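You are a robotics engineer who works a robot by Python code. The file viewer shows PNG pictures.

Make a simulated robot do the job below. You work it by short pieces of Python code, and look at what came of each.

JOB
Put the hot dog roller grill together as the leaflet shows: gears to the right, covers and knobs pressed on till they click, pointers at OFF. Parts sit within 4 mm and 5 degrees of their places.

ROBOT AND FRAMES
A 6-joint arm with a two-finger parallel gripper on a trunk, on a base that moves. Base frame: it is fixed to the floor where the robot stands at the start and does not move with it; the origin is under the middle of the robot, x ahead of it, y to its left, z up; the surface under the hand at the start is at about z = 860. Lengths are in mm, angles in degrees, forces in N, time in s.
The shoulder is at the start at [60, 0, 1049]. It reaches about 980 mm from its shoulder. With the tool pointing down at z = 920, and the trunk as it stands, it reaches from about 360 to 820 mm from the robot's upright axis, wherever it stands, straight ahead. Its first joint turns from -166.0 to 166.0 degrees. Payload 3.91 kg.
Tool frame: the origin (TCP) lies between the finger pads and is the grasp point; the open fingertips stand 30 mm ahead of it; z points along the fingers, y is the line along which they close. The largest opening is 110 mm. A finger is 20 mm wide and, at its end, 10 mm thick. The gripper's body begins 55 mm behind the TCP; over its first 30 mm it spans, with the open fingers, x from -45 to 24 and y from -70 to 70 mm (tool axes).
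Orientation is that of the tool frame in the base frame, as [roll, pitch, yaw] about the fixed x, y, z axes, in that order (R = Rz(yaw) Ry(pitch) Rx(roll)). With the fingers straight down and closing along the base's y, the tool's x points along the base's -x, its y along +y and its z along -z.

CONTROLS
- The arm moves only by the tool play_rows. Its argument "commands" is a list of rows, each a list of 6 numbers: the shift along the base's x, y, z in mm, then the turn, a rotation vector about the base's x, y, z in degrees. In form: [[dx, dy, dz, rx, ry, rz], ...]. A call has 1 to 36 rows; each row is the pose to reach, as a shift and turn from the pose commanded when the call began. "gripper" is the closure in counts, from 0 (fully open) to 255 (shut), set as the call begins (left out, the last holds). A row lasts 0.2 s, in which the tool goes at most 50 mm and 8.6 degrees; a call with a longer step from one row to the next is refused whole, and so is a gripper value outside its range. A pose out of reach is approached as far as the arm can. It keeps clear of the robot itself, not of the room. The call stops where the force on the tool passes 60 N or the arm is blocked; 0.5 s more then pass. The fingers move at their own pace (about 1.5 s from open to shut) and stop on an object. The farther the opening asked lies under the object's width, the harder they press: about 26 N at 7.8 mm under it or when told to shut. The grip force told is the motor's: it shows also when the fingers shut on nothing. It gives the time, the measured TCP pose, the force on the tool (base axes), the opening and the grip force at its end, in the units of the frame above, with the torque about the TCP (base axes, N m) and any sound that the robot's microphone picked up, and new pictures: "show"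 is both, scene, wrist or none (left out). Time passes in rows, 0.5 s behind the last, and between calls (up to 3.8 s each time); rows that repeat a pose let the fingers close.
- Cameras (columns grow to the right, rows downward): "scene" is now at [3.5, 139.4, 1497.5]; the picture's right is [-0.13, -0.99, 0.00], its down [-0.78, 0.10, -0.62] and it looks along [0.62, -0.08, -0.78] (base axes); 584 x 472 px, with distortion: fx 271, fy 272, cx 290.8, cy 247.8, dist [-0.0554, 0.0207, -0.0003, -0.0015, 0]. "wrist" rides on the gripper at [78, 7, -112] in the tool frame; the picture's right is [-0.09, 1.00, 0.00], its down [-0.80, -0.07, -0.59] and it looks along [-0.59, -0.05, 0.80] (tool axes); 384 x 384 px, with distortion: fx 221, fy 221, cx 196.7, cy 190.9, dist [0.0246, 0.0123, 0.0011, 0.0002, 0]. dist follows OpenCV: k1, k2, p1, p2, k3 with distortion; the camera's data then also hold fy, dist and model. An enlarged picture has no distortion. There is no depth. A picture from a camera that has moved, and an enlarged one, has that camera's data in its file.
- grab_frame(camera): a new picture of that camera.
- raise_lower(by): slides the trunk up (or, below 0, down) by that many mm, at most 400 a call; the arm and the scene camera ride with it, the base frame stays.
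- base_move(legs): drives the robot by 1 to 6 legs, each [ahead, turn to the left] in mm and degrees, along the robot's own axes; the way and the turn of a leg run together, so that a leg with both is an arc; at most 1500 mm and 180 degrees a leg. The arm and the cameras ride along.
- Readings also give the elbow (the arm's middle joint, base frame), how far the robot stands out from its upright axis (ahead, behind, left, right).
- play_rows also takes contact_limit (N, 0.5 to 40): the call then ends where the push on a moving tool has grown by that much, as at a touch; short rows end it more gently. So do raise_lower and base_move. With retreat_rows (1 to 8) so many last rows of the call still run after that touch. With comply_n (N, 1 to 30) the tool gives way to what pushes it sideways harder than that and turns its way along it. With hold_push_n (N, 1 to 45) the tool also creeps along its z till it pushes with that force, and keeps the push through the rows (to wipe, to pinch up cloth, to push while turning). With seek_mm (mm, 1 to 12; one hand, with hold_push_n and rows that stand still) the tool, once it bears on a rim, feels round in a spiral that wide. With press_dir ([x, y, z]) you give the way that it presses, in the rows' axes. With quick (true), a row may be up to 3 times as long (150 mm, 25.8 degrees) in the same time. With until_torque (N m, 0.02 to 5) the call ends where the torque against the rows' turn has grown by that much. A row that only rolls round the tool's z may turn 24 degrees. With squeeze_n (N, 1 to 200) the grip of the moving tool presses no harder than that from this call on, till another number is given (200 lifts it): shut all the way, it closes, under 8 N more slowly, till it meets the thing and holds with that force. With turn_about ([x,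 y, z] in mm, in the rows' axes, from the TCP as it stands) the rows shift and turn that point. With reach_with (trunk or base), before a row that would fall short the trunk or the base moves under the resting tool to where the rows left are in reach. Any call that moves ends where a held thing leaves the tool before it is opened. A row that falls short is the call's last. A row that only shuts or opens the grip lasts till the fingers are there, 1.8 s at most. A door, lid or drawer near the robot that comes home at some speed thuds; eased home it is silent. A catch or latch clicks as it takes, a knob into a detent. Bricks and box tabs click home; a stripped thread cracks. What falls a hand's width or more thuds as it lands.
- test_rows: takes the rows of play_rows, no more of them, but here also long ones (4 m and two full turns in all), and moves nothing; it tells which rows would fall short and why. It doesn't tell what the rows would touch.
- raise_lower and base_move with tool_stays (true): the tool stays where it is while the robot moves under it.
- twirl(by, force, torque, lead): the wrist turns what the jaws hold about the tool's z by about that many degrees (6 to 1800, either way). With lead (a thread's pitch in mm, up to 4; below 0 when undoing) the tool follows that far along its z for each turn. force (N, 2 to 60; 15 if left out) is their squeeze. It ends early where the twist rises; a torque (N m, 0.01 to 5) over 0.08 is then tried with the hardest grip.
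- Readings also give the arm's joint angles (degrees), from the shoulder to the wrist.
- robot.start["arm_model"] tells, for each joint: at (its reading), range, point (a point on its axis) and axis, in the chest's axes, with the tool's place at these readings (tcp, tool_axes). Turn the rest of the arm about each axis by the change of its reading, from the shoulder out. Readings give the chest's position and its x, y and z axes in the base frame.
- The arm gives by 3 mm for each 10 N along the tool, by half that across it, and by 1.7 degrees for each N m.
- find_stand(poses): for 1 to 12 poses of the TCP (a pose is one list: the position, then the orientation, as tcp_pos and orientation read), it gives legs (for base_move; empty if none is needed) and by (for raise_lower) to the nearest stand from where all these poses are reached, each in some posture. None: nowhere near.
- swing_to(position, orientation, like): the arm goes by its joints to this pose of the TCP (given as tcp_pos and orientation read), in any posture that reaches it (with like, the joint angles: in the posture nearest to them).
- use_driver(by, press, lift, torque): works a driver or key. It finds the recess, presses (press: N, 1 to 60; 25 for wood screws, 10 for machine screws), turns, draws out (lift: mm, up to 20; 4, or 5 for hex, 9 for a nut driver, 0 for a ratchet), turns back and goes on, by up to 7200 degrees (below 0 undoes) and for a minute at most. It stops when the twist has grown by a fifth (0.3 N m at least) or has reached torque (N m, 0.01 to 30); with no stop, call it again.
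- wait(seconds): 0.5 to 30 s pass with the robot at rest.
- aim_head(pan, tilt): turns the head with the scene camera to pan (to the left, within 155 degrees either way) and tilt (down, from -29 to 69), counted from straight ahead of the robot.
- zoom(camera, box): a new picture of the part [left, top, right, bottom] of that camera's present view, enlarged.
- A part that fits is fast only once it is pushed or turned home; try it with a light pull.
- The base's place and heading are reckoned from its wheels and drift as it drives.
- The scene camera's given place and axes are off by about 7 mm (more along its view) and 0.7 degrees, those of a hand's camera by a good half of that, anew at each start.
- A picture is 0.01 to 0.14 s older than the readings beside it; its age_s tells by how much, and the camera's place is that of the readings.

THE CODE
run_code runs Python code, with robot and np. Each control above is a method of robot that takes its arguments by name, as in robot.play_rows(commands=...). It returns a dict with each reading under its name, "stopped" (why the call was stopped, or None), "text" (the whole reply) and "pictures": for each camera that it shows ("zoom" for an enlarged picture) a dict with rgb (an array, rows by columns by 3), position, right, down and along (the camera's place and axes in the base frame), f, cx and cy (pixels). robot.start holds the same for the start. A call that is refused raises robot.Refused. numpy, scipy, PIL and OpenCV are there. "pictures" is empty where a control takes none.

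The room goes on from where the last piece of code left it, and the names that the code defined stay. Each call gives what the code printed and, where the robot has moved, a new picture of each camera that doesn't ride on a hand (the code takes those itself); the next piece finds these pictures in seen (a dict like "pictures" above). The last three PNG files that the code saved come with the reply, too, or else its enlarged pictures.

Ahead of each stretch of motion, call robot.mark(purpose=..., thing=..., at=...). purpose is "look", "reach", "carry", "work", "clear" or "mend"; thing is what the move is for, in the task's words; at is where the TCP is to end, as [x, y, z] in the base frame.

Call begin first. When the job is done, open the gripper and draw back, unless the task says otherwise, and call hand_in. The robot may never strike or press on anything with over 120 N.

Request:
begin()

```text
The code runs in /workdir/runs/start0.
clock: 0.0
tcp_pos: [306.1, -286.9, 1221.0]
orientation: [-180.0, 0.0, 179.9]
ft_force: [1.2, -0.2, 1.4]
torque: [0.01, 0.0, -0.02]
opening: 110.0
grasp_force: 0.1
joint angles: [49.5, -4.5, 0.0, 104.3, 0.0, 80.2, -49.5]
elbow: [65.3, -5.0, 1449.4]
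trunk travel left (down, up): [-474.0, 136.0]
robot x, y, heading: [1.0, 1.1, -0.0]
stands out: [360.0, 260.0, 263.0, 357.0]
chest position: [-1.1, -0.4, 1048.7]
chest axes: [[1.0, 0.0001, 0.0], [-0.0001, 1.0, 0.0], [0.0, 0.0, 1.0]]
head pan, tilt: [-7.5, 51.5]
at 0 s; pictures: scene
```

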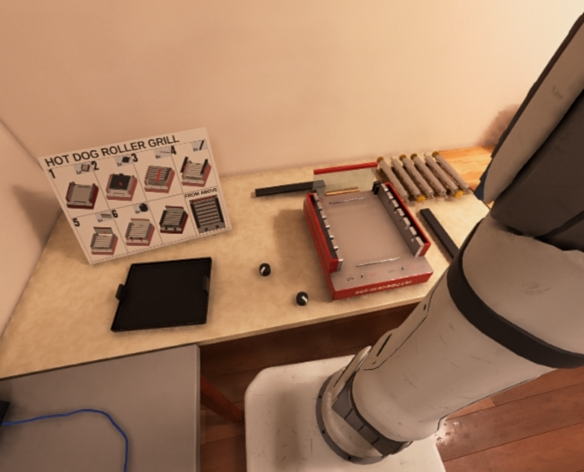

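```python
from PIL import Image
import json
print({k:(v if k not in('pictures',) else None) for k,v in robot.start.items()})
def Z(box,name,cam='scene'):
    r=robot.zoom(camera=cam,box=box)
    p=r['pictures']['zoom']
    Image.fromarray(p['rgb']).save(name)
    return p
p1=Z([30,120,240,270],'a.png')
print({k:v for k,v in p1.items() if k!='rgb'},p1['rgb'].shape)
p2=Z([40,150,140,250],'b.png')
p3=Z([130,130,230,230],'c.png')
```

```text
{'stopped': None, 'text': 'clock: 0.0\ntcp_pos: [306.1, -286.9, 1221.0]\norientation: [-180.0, 0.0, 179.9]\nft_force: [1.2, -0.2, 1.4]\ntorque: [0.01, 0.0, -0.02]\nopening: 110.0\ngrasp_force: 0.1\njoint angles: [49.5, -4.5, 0.0, 104.3, 0.0, 80.2, -49.5]\nelbow: [65.3, -5.0, 1449.4]\ntrunk travel left (down, up): [-474.0, 136.0]\nrobot x, y, heading: [1.0, 1.1, -0.0]\nstands out: [360.0, 260.0, 263.0, 357.0]\nchest position: [-1.1, -0.4, 1048.7]\nchest axes: [[1.0, 0.0001, 0.0], [-0.0001, 1.0, 0.0], [0.0, 0.0, 1.0]]\nhead pan, tilt: [-7.5, 51.5]', 'clock': 0.0, 'tcp_pos': [306.1, -286.9, 1221.0], 'orientation': [-180.0, 0.0, 179.9], 'ft_force': [1.2, -0.2, 1.4], 'torque': [0.01, 0.0, -0.02], 'opening': 110.0, 'grasp_force': 0.1, 'joint angles': [49.5, -4.5, 0.0, 104.3, 0.0, 80.2, -49.5], 'elbow': [65.3, -5.0, 1449.4], 'trunk travel left (down, up)': [-474.0, 136.0], 'robot x, y, heading': [1.0, 1.1, -0.0], 'stands out': [360.0, 260.0, 263.0, 357.0], 'chest position': [-1.1, -0.4, 1048.7], 'chest axes': [[1.0, 0.0001, 0.0], [-0.0001, 1.0, 0.0], [0.0, 0.0, 1.0]], 'head pan, tilt': [-7.5, 51.5], 'pictures': None, 'arm_model': {'at': [49.46, -4.48, 0.0, 104.25, 0.0, 80.23, -49.47], 'range': [[-164.0, 164.0], [-84.0, 118.0], [0.0, 0.0], [2.0, 147.0], [-164.0, 164.0], [-115.0, 115.0], [-172.0, 172.0]], 'point': [[60.0, 0.0, -159.8], [60.0, 0.0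, 0.2], [53.9, 7.1, 119.8], [64.2, -4.9, 401.9], [144.2, -98.5, 419.0], [305.3, -286.9, 376.3], [305.3, -286.9, 306.3]], 'axis': [[0.0, 0.0, -1.0], [0.76, 0.65, 0.0], [0.0, 0.0, 0.0], [0.76, 0.65, 0.0], [0.6405, -0.7489, -0.1697], [0.76, 0.65, 0.0], [0.0, -0.0001, -1.0]], 'slides': [False, False, False, False, False, False, False], 'tcp': [305.3, -286.9, 171.3], 'tool_axes': [[-1.0, -0.0001, 0.0], [-0.0001, 1.0, -0.0001], [0.0, -0.0001, -1.0]]}}
{'position': array([   3.5,  139.4, 1497.5]), 'right': array([-0.1312, -0.9914,  0.    ]), 'down': array([-0.7759,  0.1027, -0.6224]), 'along': array([ 0.617 , -0.0817, -0.7827]), 'f': 724.4, 'cx': 720.0, 'cy': 382.6, 'age_s': 0.026} (475, 584, 3)
at 0 s; pictures: a.png, b.png, c.png
```

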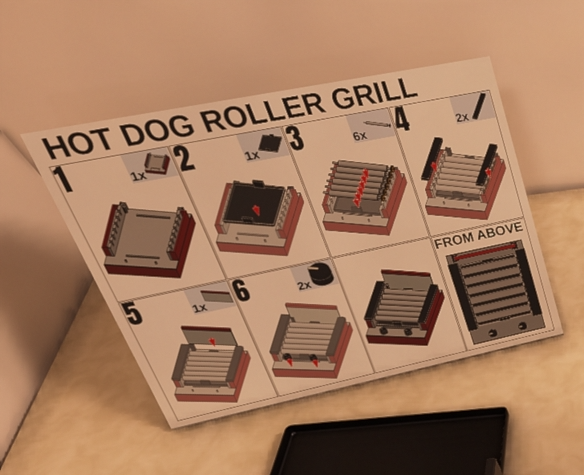

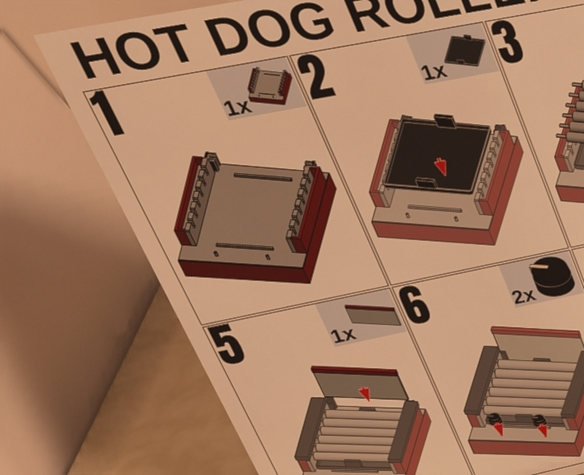

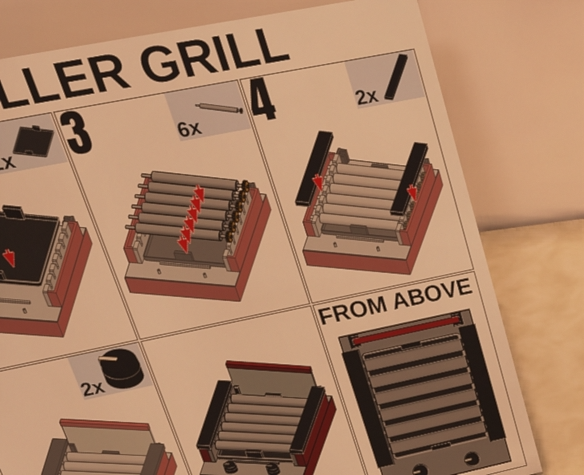

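```python
p1=Z([180,185,235,240],'a.png')
p2=Z([85,205,165,260],'b.png')
p3=Z([150,195,200,245],'c.png')
```

```text
at 0 s; pictures: a.png, b.png, c.png
```

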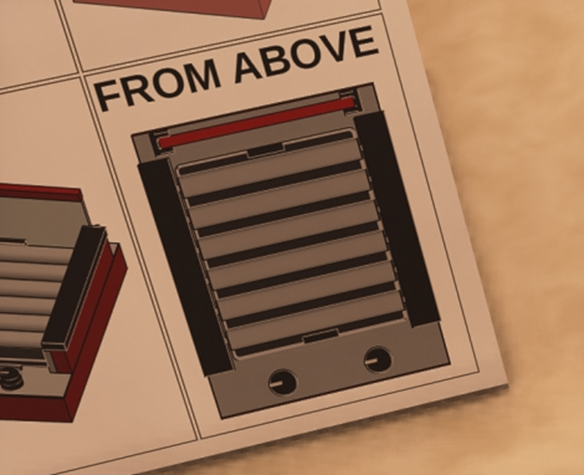

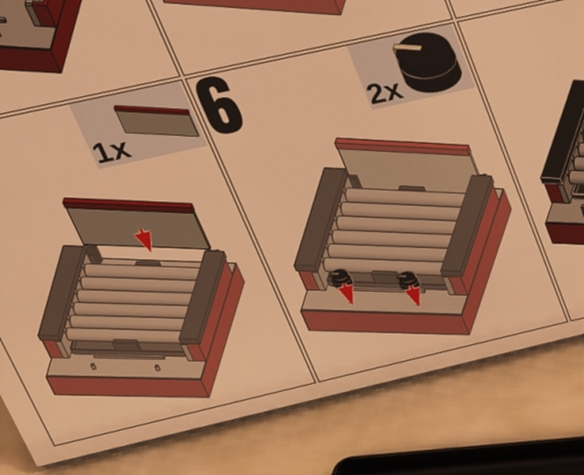

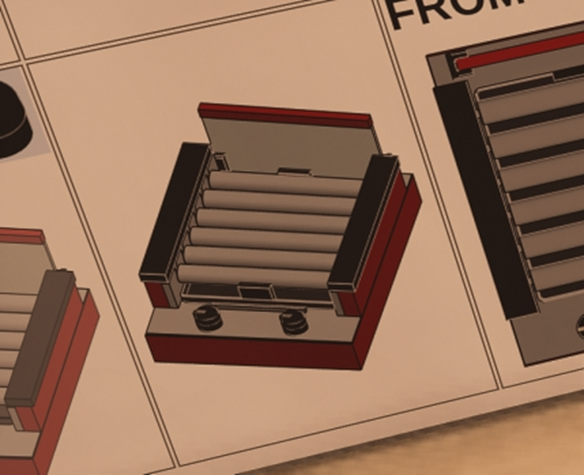

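```python
p1=Z([290,160,450,310],'a.png')
p2=Z([365,135,485,225],'b.png')
p3=Z([245,145,385,225],'c.png')
```

```text
at 0 s; pictures: a.png, b.png, c.png
```

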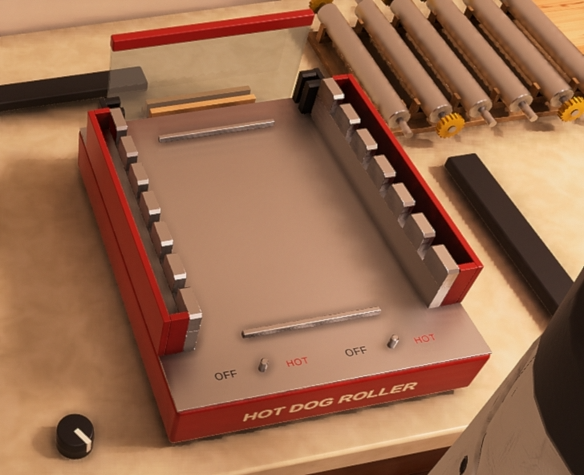

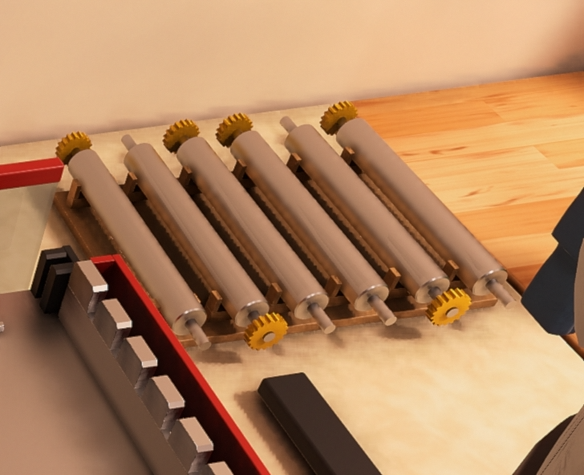

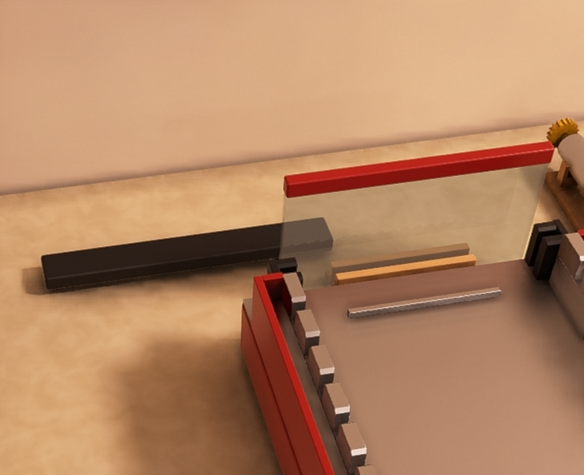

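```python
p1=Z([100,245,225,345],'a.png')
p2=Z([250,255,320,312],'b.png')
p3=Z([330,245,420,305],'c.png')
```

```text
at 0 s; pictures: a.png, b.png, c.png
```

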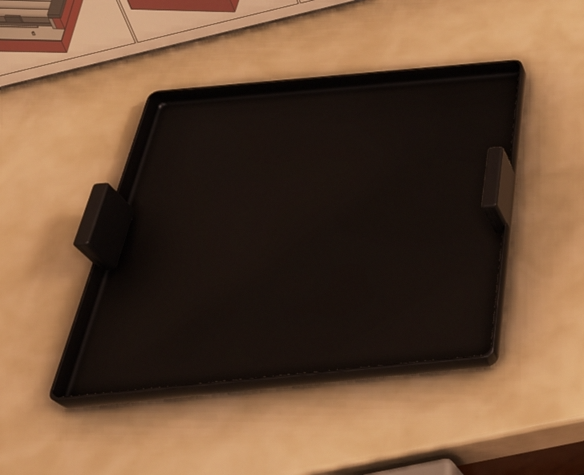

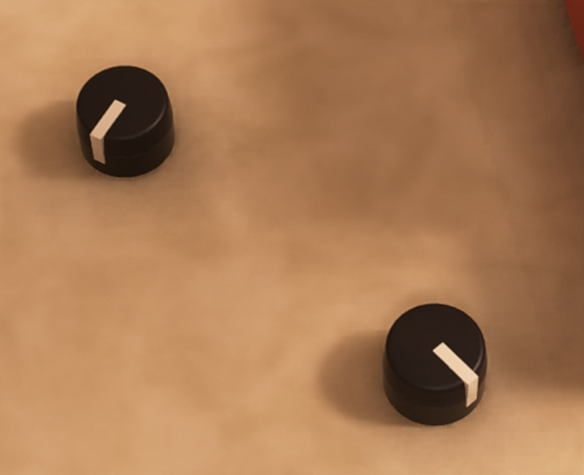

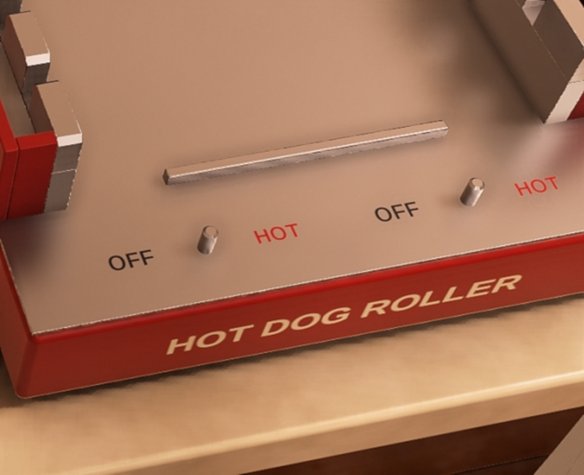

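```python
import cv2
r=robot.grab_frame(camera='wrist')
w0=r['pictures']['wrist']
print({k:v for k,v in w0.items() if k!='rgb'})
Image.fromarray(w0['rgb']).resize((768,768),Image.LANCZOS).save('a.png')
s0=robot.grab_frame(camera='scene')['pictures']['scene']
print({k:v for k,v in s0.items() if k!='rgb'})
Image.fromarray(s0['rgb']).resize((1168,944),Image.LANCZOS).save('b.png')
```

```text
{'position': array([ 226.7, -279.2, 1332.2]), 'right': array([8.91e-02, 9.96e-01, 4.00e-04]), 'down': array([ 0.8018, -0.072 ,  0.5933]), 'along': array([ 0.591 , -0.0525, -0.805 ]), 'f': 221.0, 'cx': 196.7, 'cy': 190.9, 'fy': 221.0, 'dist': array([0.0246, 0.0123, 0.0011, 0.0002, 0.    ]), 'model': 'radial', 'age_s': 0.045}
{'position': array([   3.5,  139.4, 1497.5]), 'right': array([-0.1312, -0.9914,  0.    ]), 'down': array([-0.7759,  0.1027, -0.6224]), 'along': array([ 0.617 , -0.0817, -0.7827]), 'f': 271.0, 'cx': 290.8, 'cy': 247.8, 'fy': 272.0, 'dist': array([-0.0554,  0.0207, -0.0003, -0.0015,  0.    ]), 'model': 'radial', 'age_s': 0.026}
at 0 s; pictures: a.png, b.png
```

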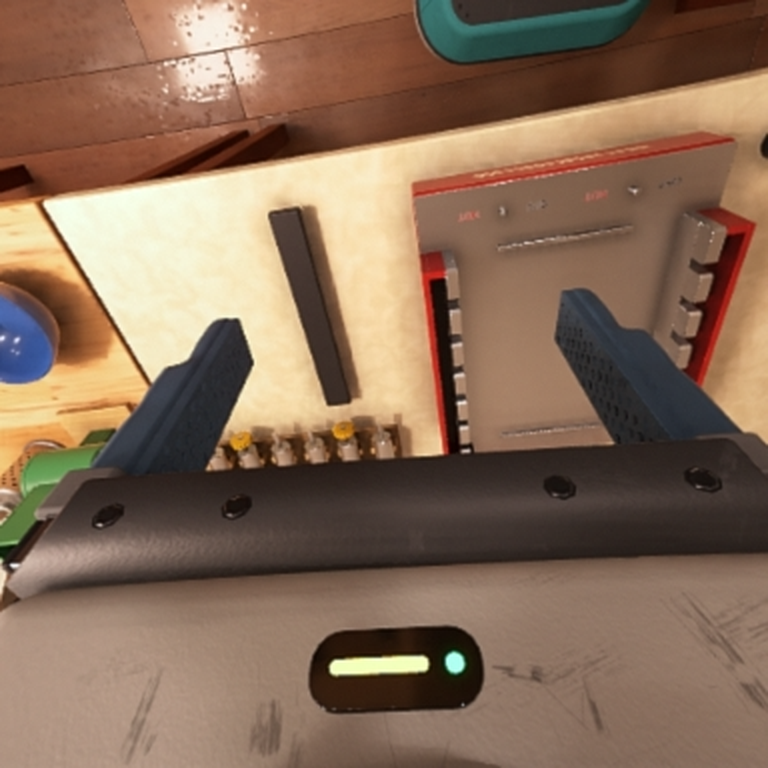

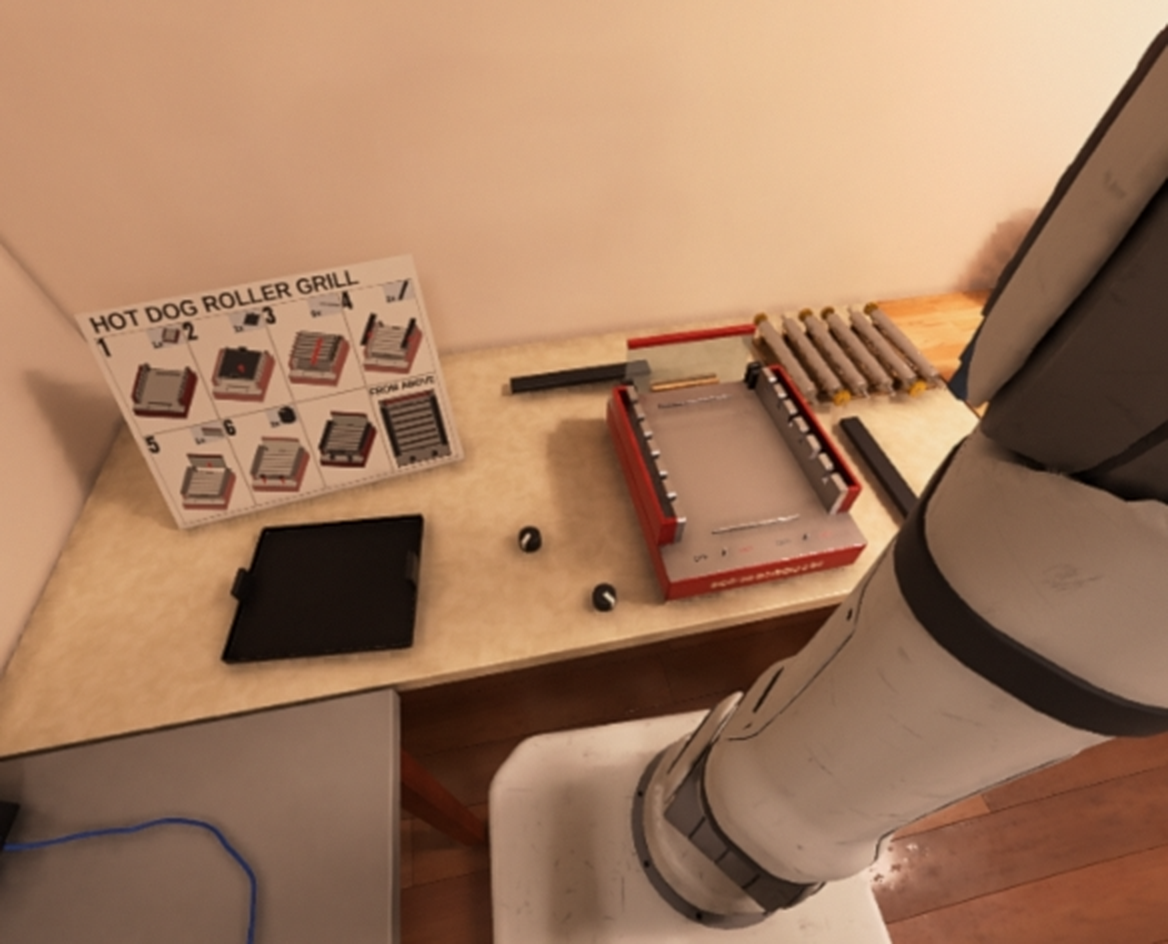

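```python
from PIL import ImageDraw
from scipy.spatial.transform import Rotation as Rot
from scipy.optimize import least_squares
P={}
def Z(box,name,cam='scene',save=None,up=1.0):
    r=robot.zoom(camera=cam,box=box)
    p=r['pictures']['zoom']; p['cam']=cam
    p['tcp']=np.array(STATE['tcp_pos']); p['ori']=np.array(STATE['orientation'])
    P[name]=p
    if save: show(p,save,up)
    return p
STATE=dict(robot.start)
def show(p,save,up=1.0,pts=None,crop=None,gamma=1.0,grid=True):
    a=p['rgb']
    if gamma!=1: a=(255*(a/255.)**gamma).astype(np.uint8)
    im=Image.fromarray(a)
    x0=y0=0
    if crop: im=im.crop(crop); x0,y0=crop[:2]
    W,H=im.size
    im=im.resize((int(W*up),int(H*up)),Image.BICUBIC)
    d=ImageDraw.Draw(im)
    if grid:
        st=50 if up<3 else 20
        for u in range((x0//st+1)*st,x0+W,st):
            X=(u-x0+.5)*up; d.line([X,0,X,7],fill=(0,255,255)); d.text((X+2,6),str(u),fill=(0,255,255))
        for v in range((y0//st+1)*st,y0+H,st):
            Y=(v-y0+.5)*up; d.line([0,Y,7,Y],fill=(0,255,255)); d.text((8,Y-5),str(v),fill=(0,255,255))
    if pts is not None:
        for (u,v) in pts:
            X=(u-x0+.5)*up;Y=(v-y0+.5)*up
            d.line([X-4,Y,X+4,Y],fill=(0,255,0));d.line([X,Y-4,X,Y+4],fill=(0,255,0))
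    im.save(save)
def ray(p,u,v):
    x=(u-p['cx'])/p['f']; y=(v-p['cy'])/p.get('fy',p['f'])
    if 'dist' in p:
        q=cv2.undistortPoints(np.array([[[x,y]]],float),np.eye(3),np.array(p['dist'],float))[0,0]; x,y=q
    d=p['along']+x*p['right']+y*p['down']
    return np.array(p['position'],float),d/np.linalg.norm(d)
def onz(p,u,v,z):
    o,d=ray(p,u,v); return o+d*(z-o[2])/d[2]
def tri(obs):
    A=np.zeros((3,3));b=np.zeros(3);L=[]
    for p,u,v in obs:
        o,d=ray(p,u,v);M=np.eye(3)-np.outer(d,d);A+=M;b+=M@o;L.append((o,M))
    X=np.linalg.solve(A,b)
    return X,[round(float(np.linalg.norm(M@(X-o))),1) for o,M in L]
np.set_printoptions(precision=1,suppress=True,linewidth=150)
Z([320,230,440,305],'s_front',save='a.png',up=2)
p=Z([195,55,384,244],'w_front','wrist',save='b.png',up=2.5)
print(p['rgb'].shape,p['f'])
```

```text
(384, 384, 3) 452.2
at 0 s; pictures: a.png, b.png
```

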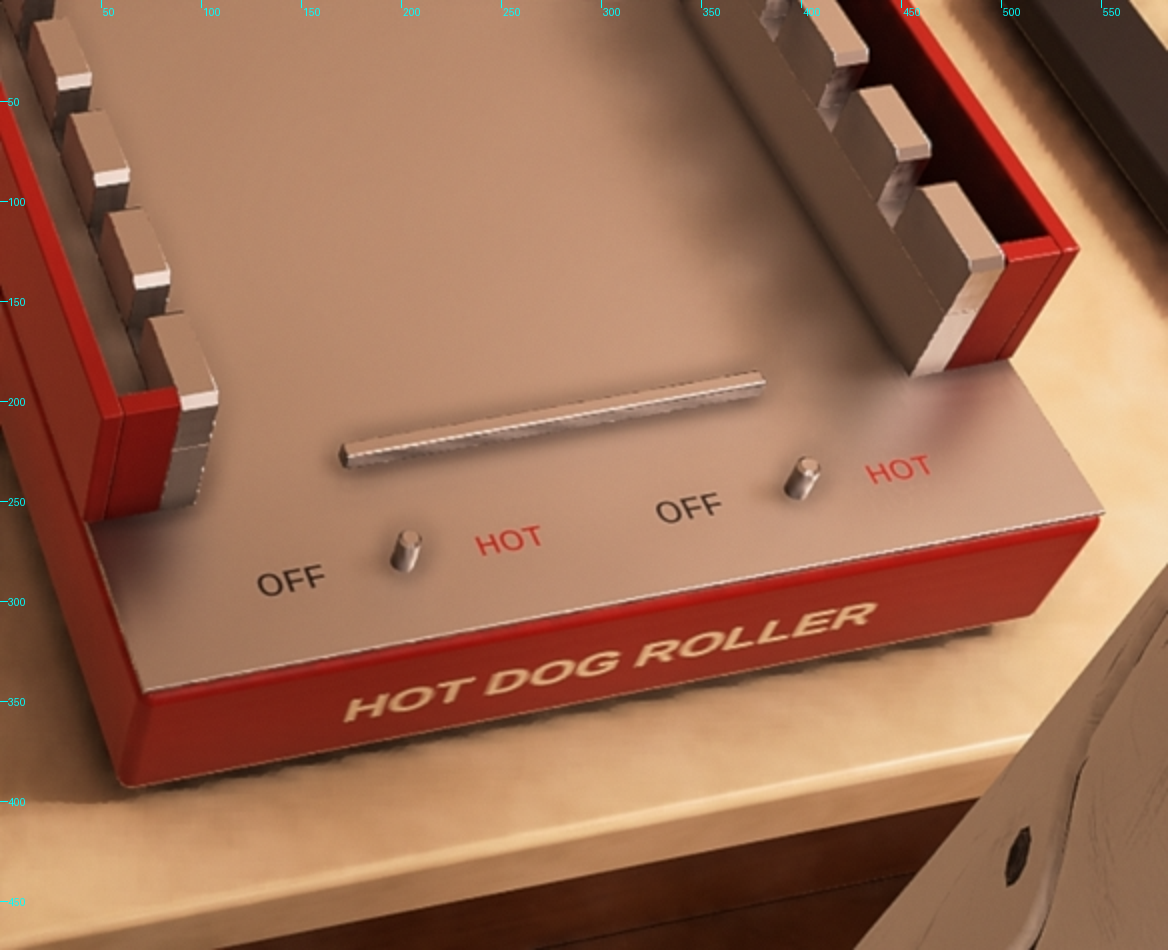

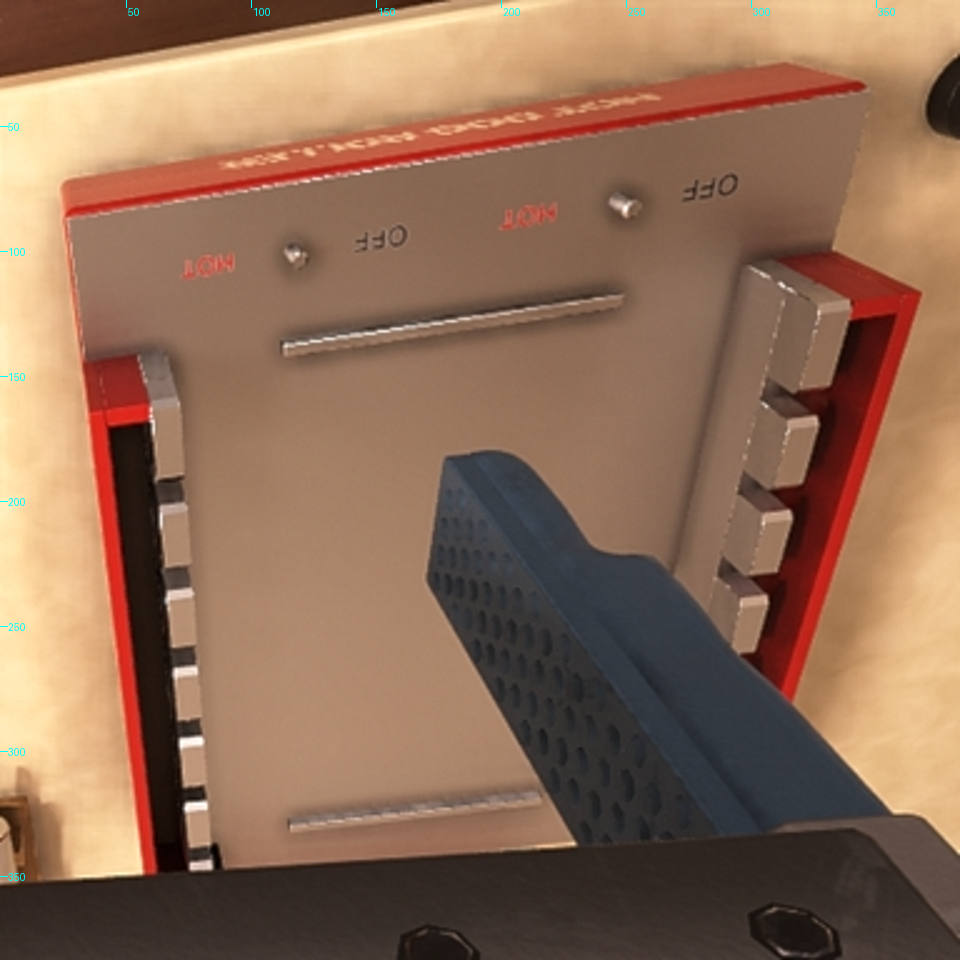

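```python
def D(name,X,Y,up): return (P[name],X/up-.5,Y/up-.5)
pairs={'FL':((144,692),(867,88)),'FR':((1104,513),(69,218)),'shL':((410,538),(630,209)),'shR':((809,465),(297,260)),
'wallLtop':((103,419),(921,293)),'wallRtop':((1079,249),(90,412)),'wallLbot':((87,522),(833,251)),'wallRbot':((1010,358),(85,362)),
'ribL':((343,450),(623,299)),'ribR':((763,376),(284,351)),'OFFL':((291,581),(710,188)),'OFFR':((688,508),(382,238)),'botL':((123,785),(790,63)),'botR':((1033,615),(62,184))}
for k,(a,b) in pairs.items():
    print(k,*tri([D('s_front',*a,2),D('w_front',*b,2.5)]))
P['s0']=s0;P['w0']=w0
for k,(X,Y,z) in {'tray1':(223,660,870),'tray2':(412,645,870),'tray3':(422,516,870),'tray4':(262,528,870),'k1':(529,536,880),'k2':(604,595,880),'cov1a':(511,382,875),'cov1b':(646,364,875),'cov2':(850,420,875),'r1':(762,318,890),'r1n':(836,398,890),'r6':(870,308,890),'r6n':(940,385,890),'tabedge':(600,650,860),'tabback':(550,340,860),'leafL':(180,528,860),'leafR':(464,458,860)}.items():
    print(k,onz(*D('s0',X,Y,2),z))
```

```text
FL [312.   -9.6 921.3] [0.7, 0.7]
FR [ 326.6 -270.2  930.1] [0.5, 0.5]
shL [339.3 -84.6 935.7] [0.8, 0.8]
shR [ 345.5 -194.2  938.5] [1.2, 1.2]
wallLtop [363.   -4.6 970.8] [0.5, 0.5]
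wallRtop [ 377.5 -267.8  977.1] [1.5, 1.5]
wallLbot [362.6  -5.6 924.4] [0.4, 0.4]
wallRbot [ 377.  -267.4  931.1] [1.0, 1.0]
ribL [371.7 -77.3 930.2] [1.1, 1.1]
ribR [ 378.4 -196.1  933.7] [1.0, 1.0]
OFFL [337.5 -54.2 924.9] [0.4, 0.4]
OFFR [ 343.5 -163.5  927.8] [0.8, 0.8]
botL [310.6  -9.4 874.6] [0.3, 0.3]
botR [ 326.3 -271.2  879.8] [0.0, 0.0]
tray1 [304.6 540.1 870. ]
tray2 [296.3 311.1 870. ]
tray3 [493.2 308.4 870. ]
tray4 [501.5 537.3 870. ]
k1 [431.5 157.2 880. ]
k2 [328.4  68.8 880. ]
cov1a [766.6 166.  875. ]
cov1b [785.1 -81.2 875. ]
cov2 [ 597.6 -393.   875. ]
r1 [ 879.9 -333.5  890. ]
r1n [ 637.4 -379.8  890. ]
r6 [ 889.9 -568.9  890. ]
r6n [ 647.7 -582.1  890. ]
tabedge [264.7  83.1 860. ]
tabback [901.6  84.8 860. ]
leafL [525.2 666.2 860. ]
leafR [608.6 250.2 860. ]
at 0 s; pictures: none, as the robot has not moved
```

```python
dn=[180,0,180]
poses=[[398,310,910]+dn,[770,-575,910]+dn,[760,-355,910]+dn,[775,40,895,180,0,90],[328,69,900]+dn,[431,157,900]+dn,[340,-85,960]+dn,[345,-194,960]+dn,[410,-140,985,180,0,90],[700,-150,1000,180,0,90],[480,-400,895]+dn,[770,-575,1020]+dn]
r=robot.find_stand(poses=poses); print(r)
r=robot.find_stand(poses=[poses[1],poses[2],poses[8],poses[11]]); print(r)
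Z([100,0,384,110],'w_base','wrist',save='a.png',up=2)
Z([0,0,200,130],'w_base2','wrist',save='b.png',up=2)
Z([170,300,470,472],'s_base',save='c.png',up=1.5)
```

```text
{'stopped': None, 'text': 'legs: [[0.0, -45.0], [318.2, 0.0], [0.0, 30.0]]\nby: -200.0', 'legs': [[0.0, -45.0], [318.2, 0.0], [0.0, 30.0]], 'by': -200.0, 'pictures': {}}
{'stopped': None, 'text': 'legs: [[0.0, -45.0], [424.3, 0.0], [0.0, 45.0]]\nby: -200.0', 'legs': [[0.0, -45.0], [424.3, 0.0], [0.0, 45.0]], 'by': -200.0, 'pictures': {}}
at 0 s; pictures: scene, a.png, b.png, c.png
```

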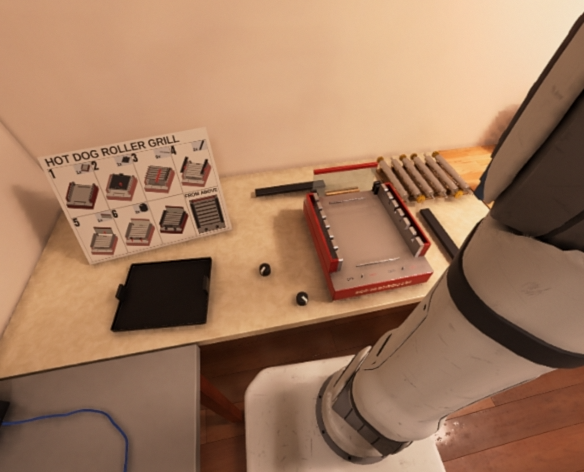

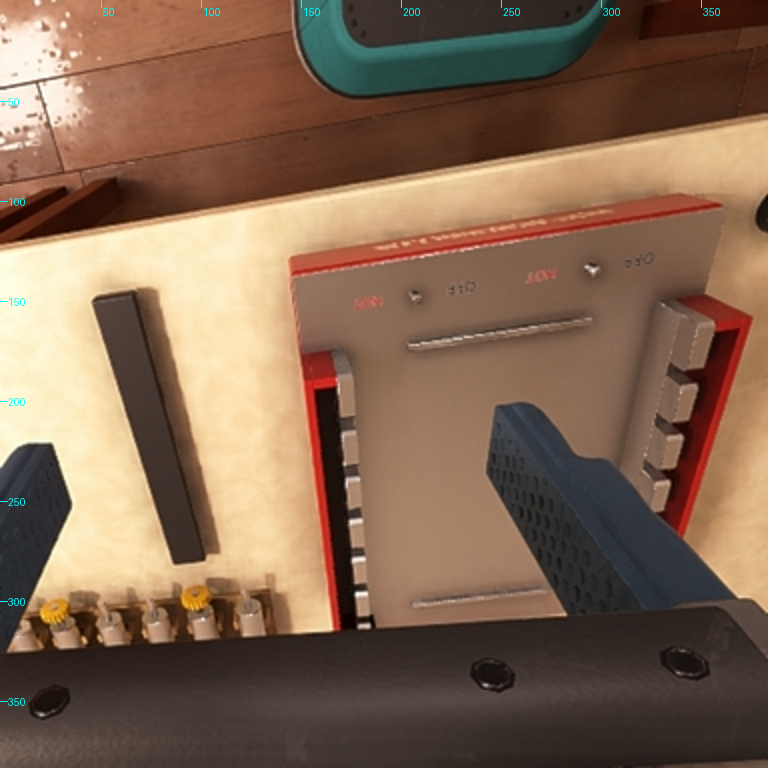

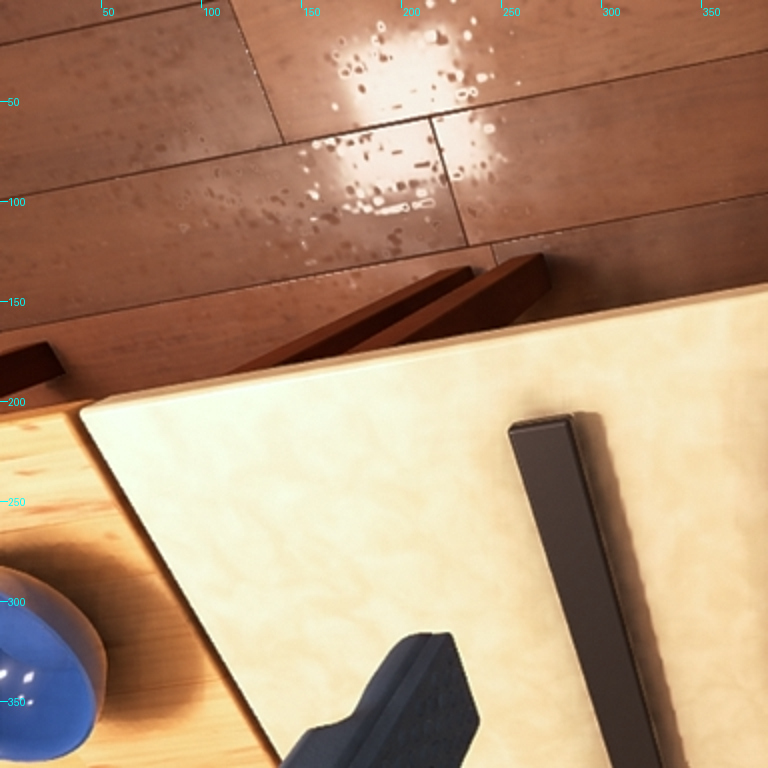

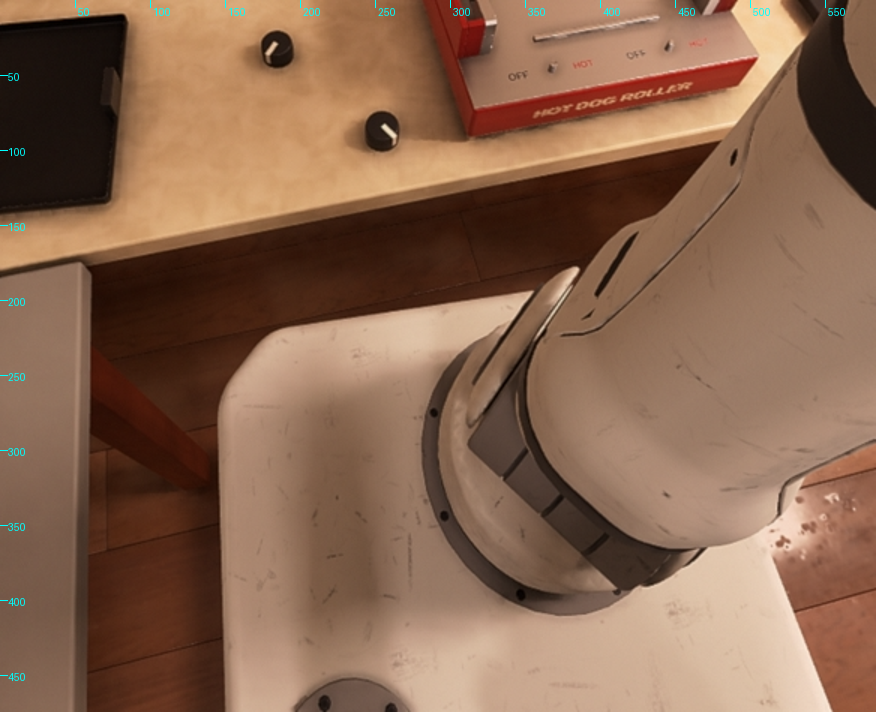

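```python
for z in (889,):
  for k,(X,Y) in {'pl1':(275,329),'pl2':(222,392),'pl3':(225,700),'pl4':(530,291),'plR':(762,540),'plR2':(832,710),'ringL':(422,460),'ringB':(570,615)}.items():
    print(k,onz(*D('s_base',X,Y,1.5),z))
for k,(X,Y) in {'te1':(92,266),'te2':(720,140),'grey':(88,270),'grey2':(85,700)}.items(): print(k,onz(*D('s_base',X,Y,1.5),850))
for k,(X,Y) in {'b1':(360,97),'b2':(540,78),'b3':(293,10),'b4':(603,5)}.items(): print(k,onz(*D('w_base',X,Y,2),200))
for k,(X,Y) in {'te':(0,247),'te2':(760,118)}.items(): print(k,onz(*D('w_base',X,Y,2),860))
print('leg',onz(*D('w_base2',530,255,2),0),'tabcorner',onz(*D('w_base2',82,410,2),860))
am=robot.start['arm_model']
def fk(q):
    T=np.eye(4)
    for i in range(7):
        ax=np.array(am['axis'][i]); 
        if np.linalg.norm(ax)<.1: continue
        R=Rot.from_rotvec(ax/np.linalg.norm(ax)*np.radians(q[i]-am['at'][i])).as_matrix(); p=np.array(am['point'][i])
        M=np.eye(4);M[:3,:3]=R;M[:3,3]=p-R@p;T=T@M
    M=np.eye(4);M[:3,:3]=np.array(am['tool_axes']).T;M[:3,3]=am['tcp']
    return T@M
for e in (2,10,30,60,104,130,140,147):
    q=list(am['at']);q[3]=e;T=fk(q);w=T[:3,3]-205*T[:3,2]
    print(e,np.linalg.norm(w-[60,0,0]))
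```

```text
pl1 [166.2 175.3 889. ]
pl2 [128.6 216.1 889. ]
pl3 [-34.7 218.7 889. ]
pl4 [168.  -22.7 889. ]
plR [  -4.  -128.4  889. ]
plR2 [ -85.3 -131.5  889. ]
ringL [ 68.6  81.6 889. ]
ringB [-24.    6.5 889. ]
te1 [246.8 326.9 850. ]
te2 [ 288.9 -247.7  850. ]
grey [243.9 330.  850. ]
grey2 [-25.7 310.3 850. ]
b1 [ 257.6 -138.2  200. ]
b2 [258.4 128.9 200. ]
b3 [ 148.5 -232.8  200. ]
b4 [182.1 202.7 200. ]
te [ 304.4 -476.7  860. ]
te2 [273.5  35.2 860. ]
leg [ 347.2 -591.1    0. ] tabcorner [ 317.6 -638.4  860. ]
2 771.3337448545781
10 773.7908862401921
30 763.4846897546562
60 704.8913713722718
104 534.2063311300301
130 394.89464039503406
140 335.59824314735783
147 292.60640693506775
at 0 s; pictures: none, as the robot has not moved
```

```python
Z([295,165,392,244],'s0_gBL',save='a.png',up=2)
Z([350,160,447,239],'s0_gBR',save='b.png',up=2)
Z([305,225,402,304],'s0_gFL')
Z([350,215,447,294],'s0_gFR')
Z([372,140,479,225],'s0_rol')
Z([245,155,342,234],'s0_cov1',save='c.png',up=2)
Z([100,245,225,345],'s0_tray')
Z([170,250,240,330],'s0_trayR')
Z([250,255,320,312],'s0_knobs')
```

```text
at 0 s; pictures: a.png, b.png, c.png
```

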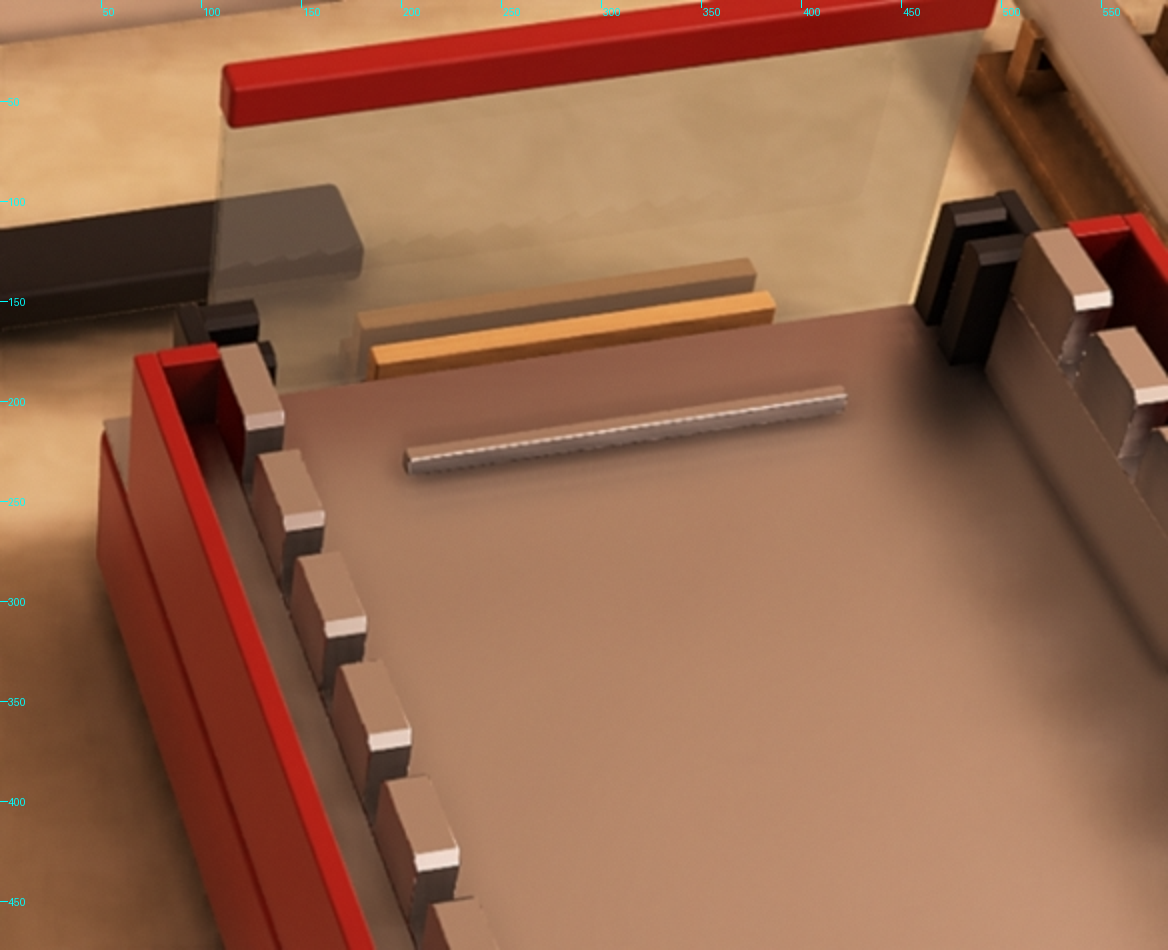

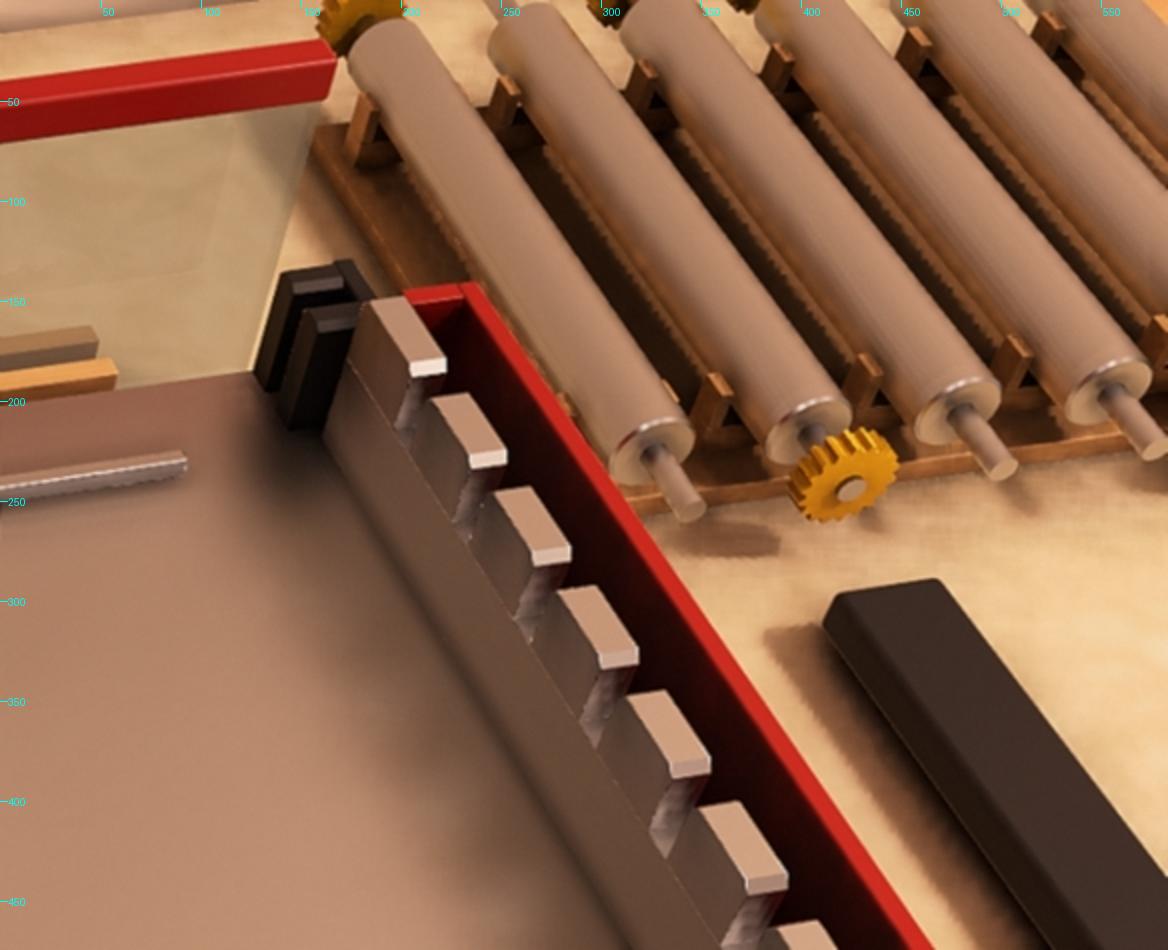

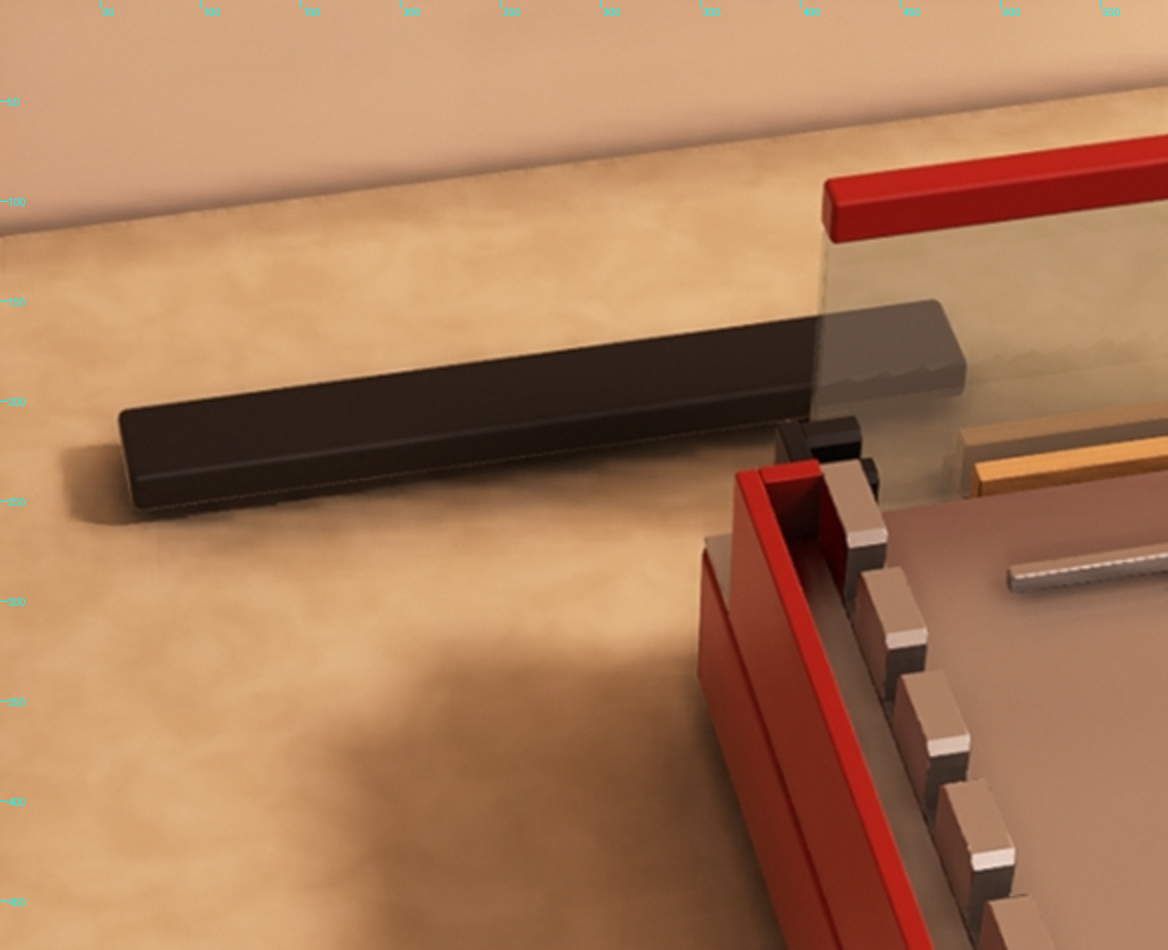

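```python
Z([98,160,146,208],'l2',save='a.png',up=1.5)
Z([135,155,183,200],'l3',save='b.png',up=1.5)
Z([172,138,222,192],'l4',save='c.png',up=1.5)
```

```text
at 0 s; pictures: a.png, b.png, c.png
```

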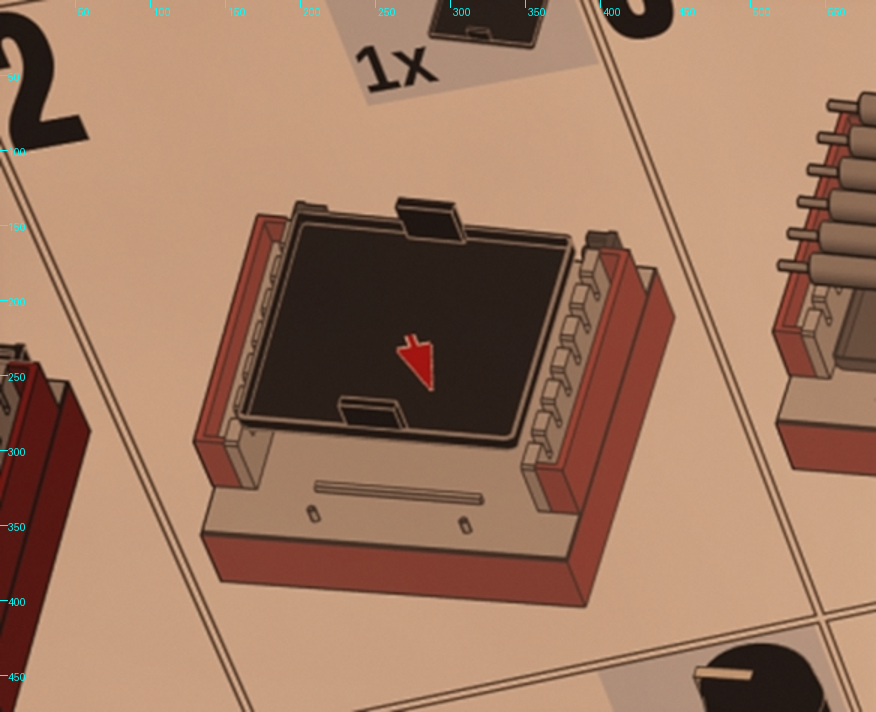

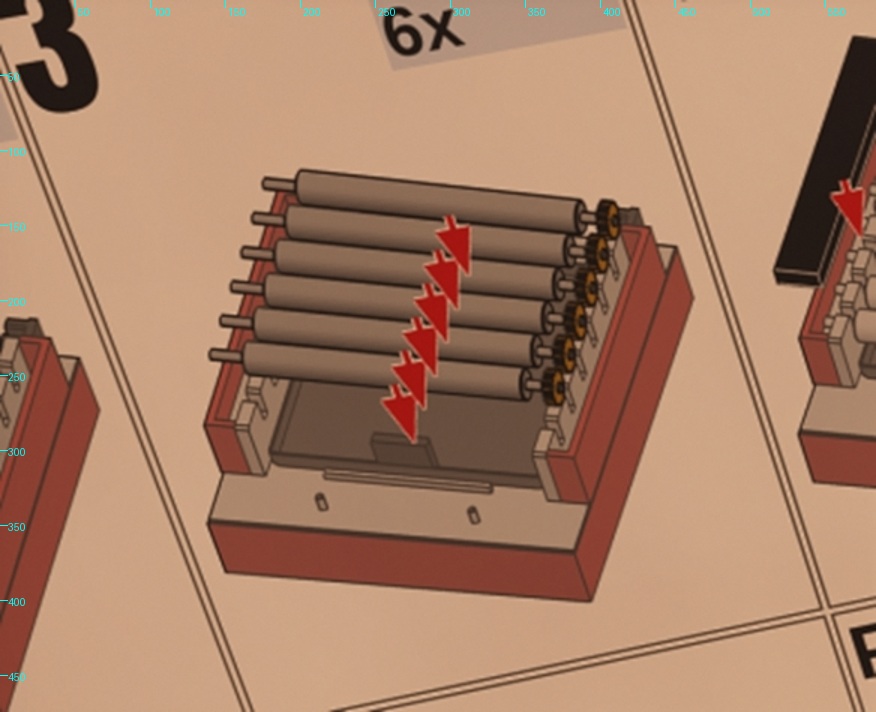

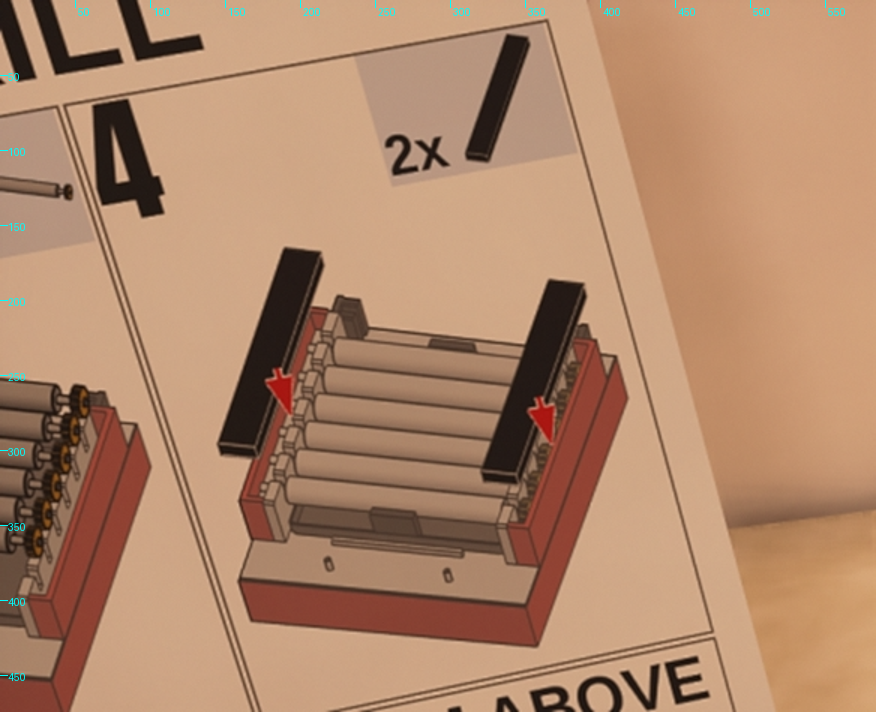

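```python
robot.mark(purpose='look',thing='floor beside the robot',at=[306,-287,1221])
r=robot.aim_head(pan=-140,tilt=69); STATE=r
print(r['text'])
P['sb']=r['pictures']['scene']; show(P['sb'],'a.png',2)
```

```text
clock: 2.5
tcp_pos: [306.1, -286.9, 1221.0]
orientation: [-180.0, 0.0, 179.9]
ft_force: [0.5, 0.4, -0.1]
torque: [0.02, 0.01, 0.04]
opening: 110.0
grasp_force: 0.1
joint angles: [49.5, -4.5, 0.0, 104.3, 0.0, 80.2, -49.5]
elbow: [65.3, -5.0, 1449.4]
trunk travel left (down, up): [-474.0, 136.0]
robot x, y, heading: [1.0, 1.1, -0.0]
stands out: [360.0, 260.0, 263.0, 357.0]
chest position: [-1.1, -0.4, 1048.7]
chest axes: [[1.0, 0.0001, 0.0], [-0.0001, 1.0, 0.0], [0.0, 0.0, 1.0]]
head pan, tilt: [-140.0, 68.8]
at 3 s; pictures: scene, a.png
```

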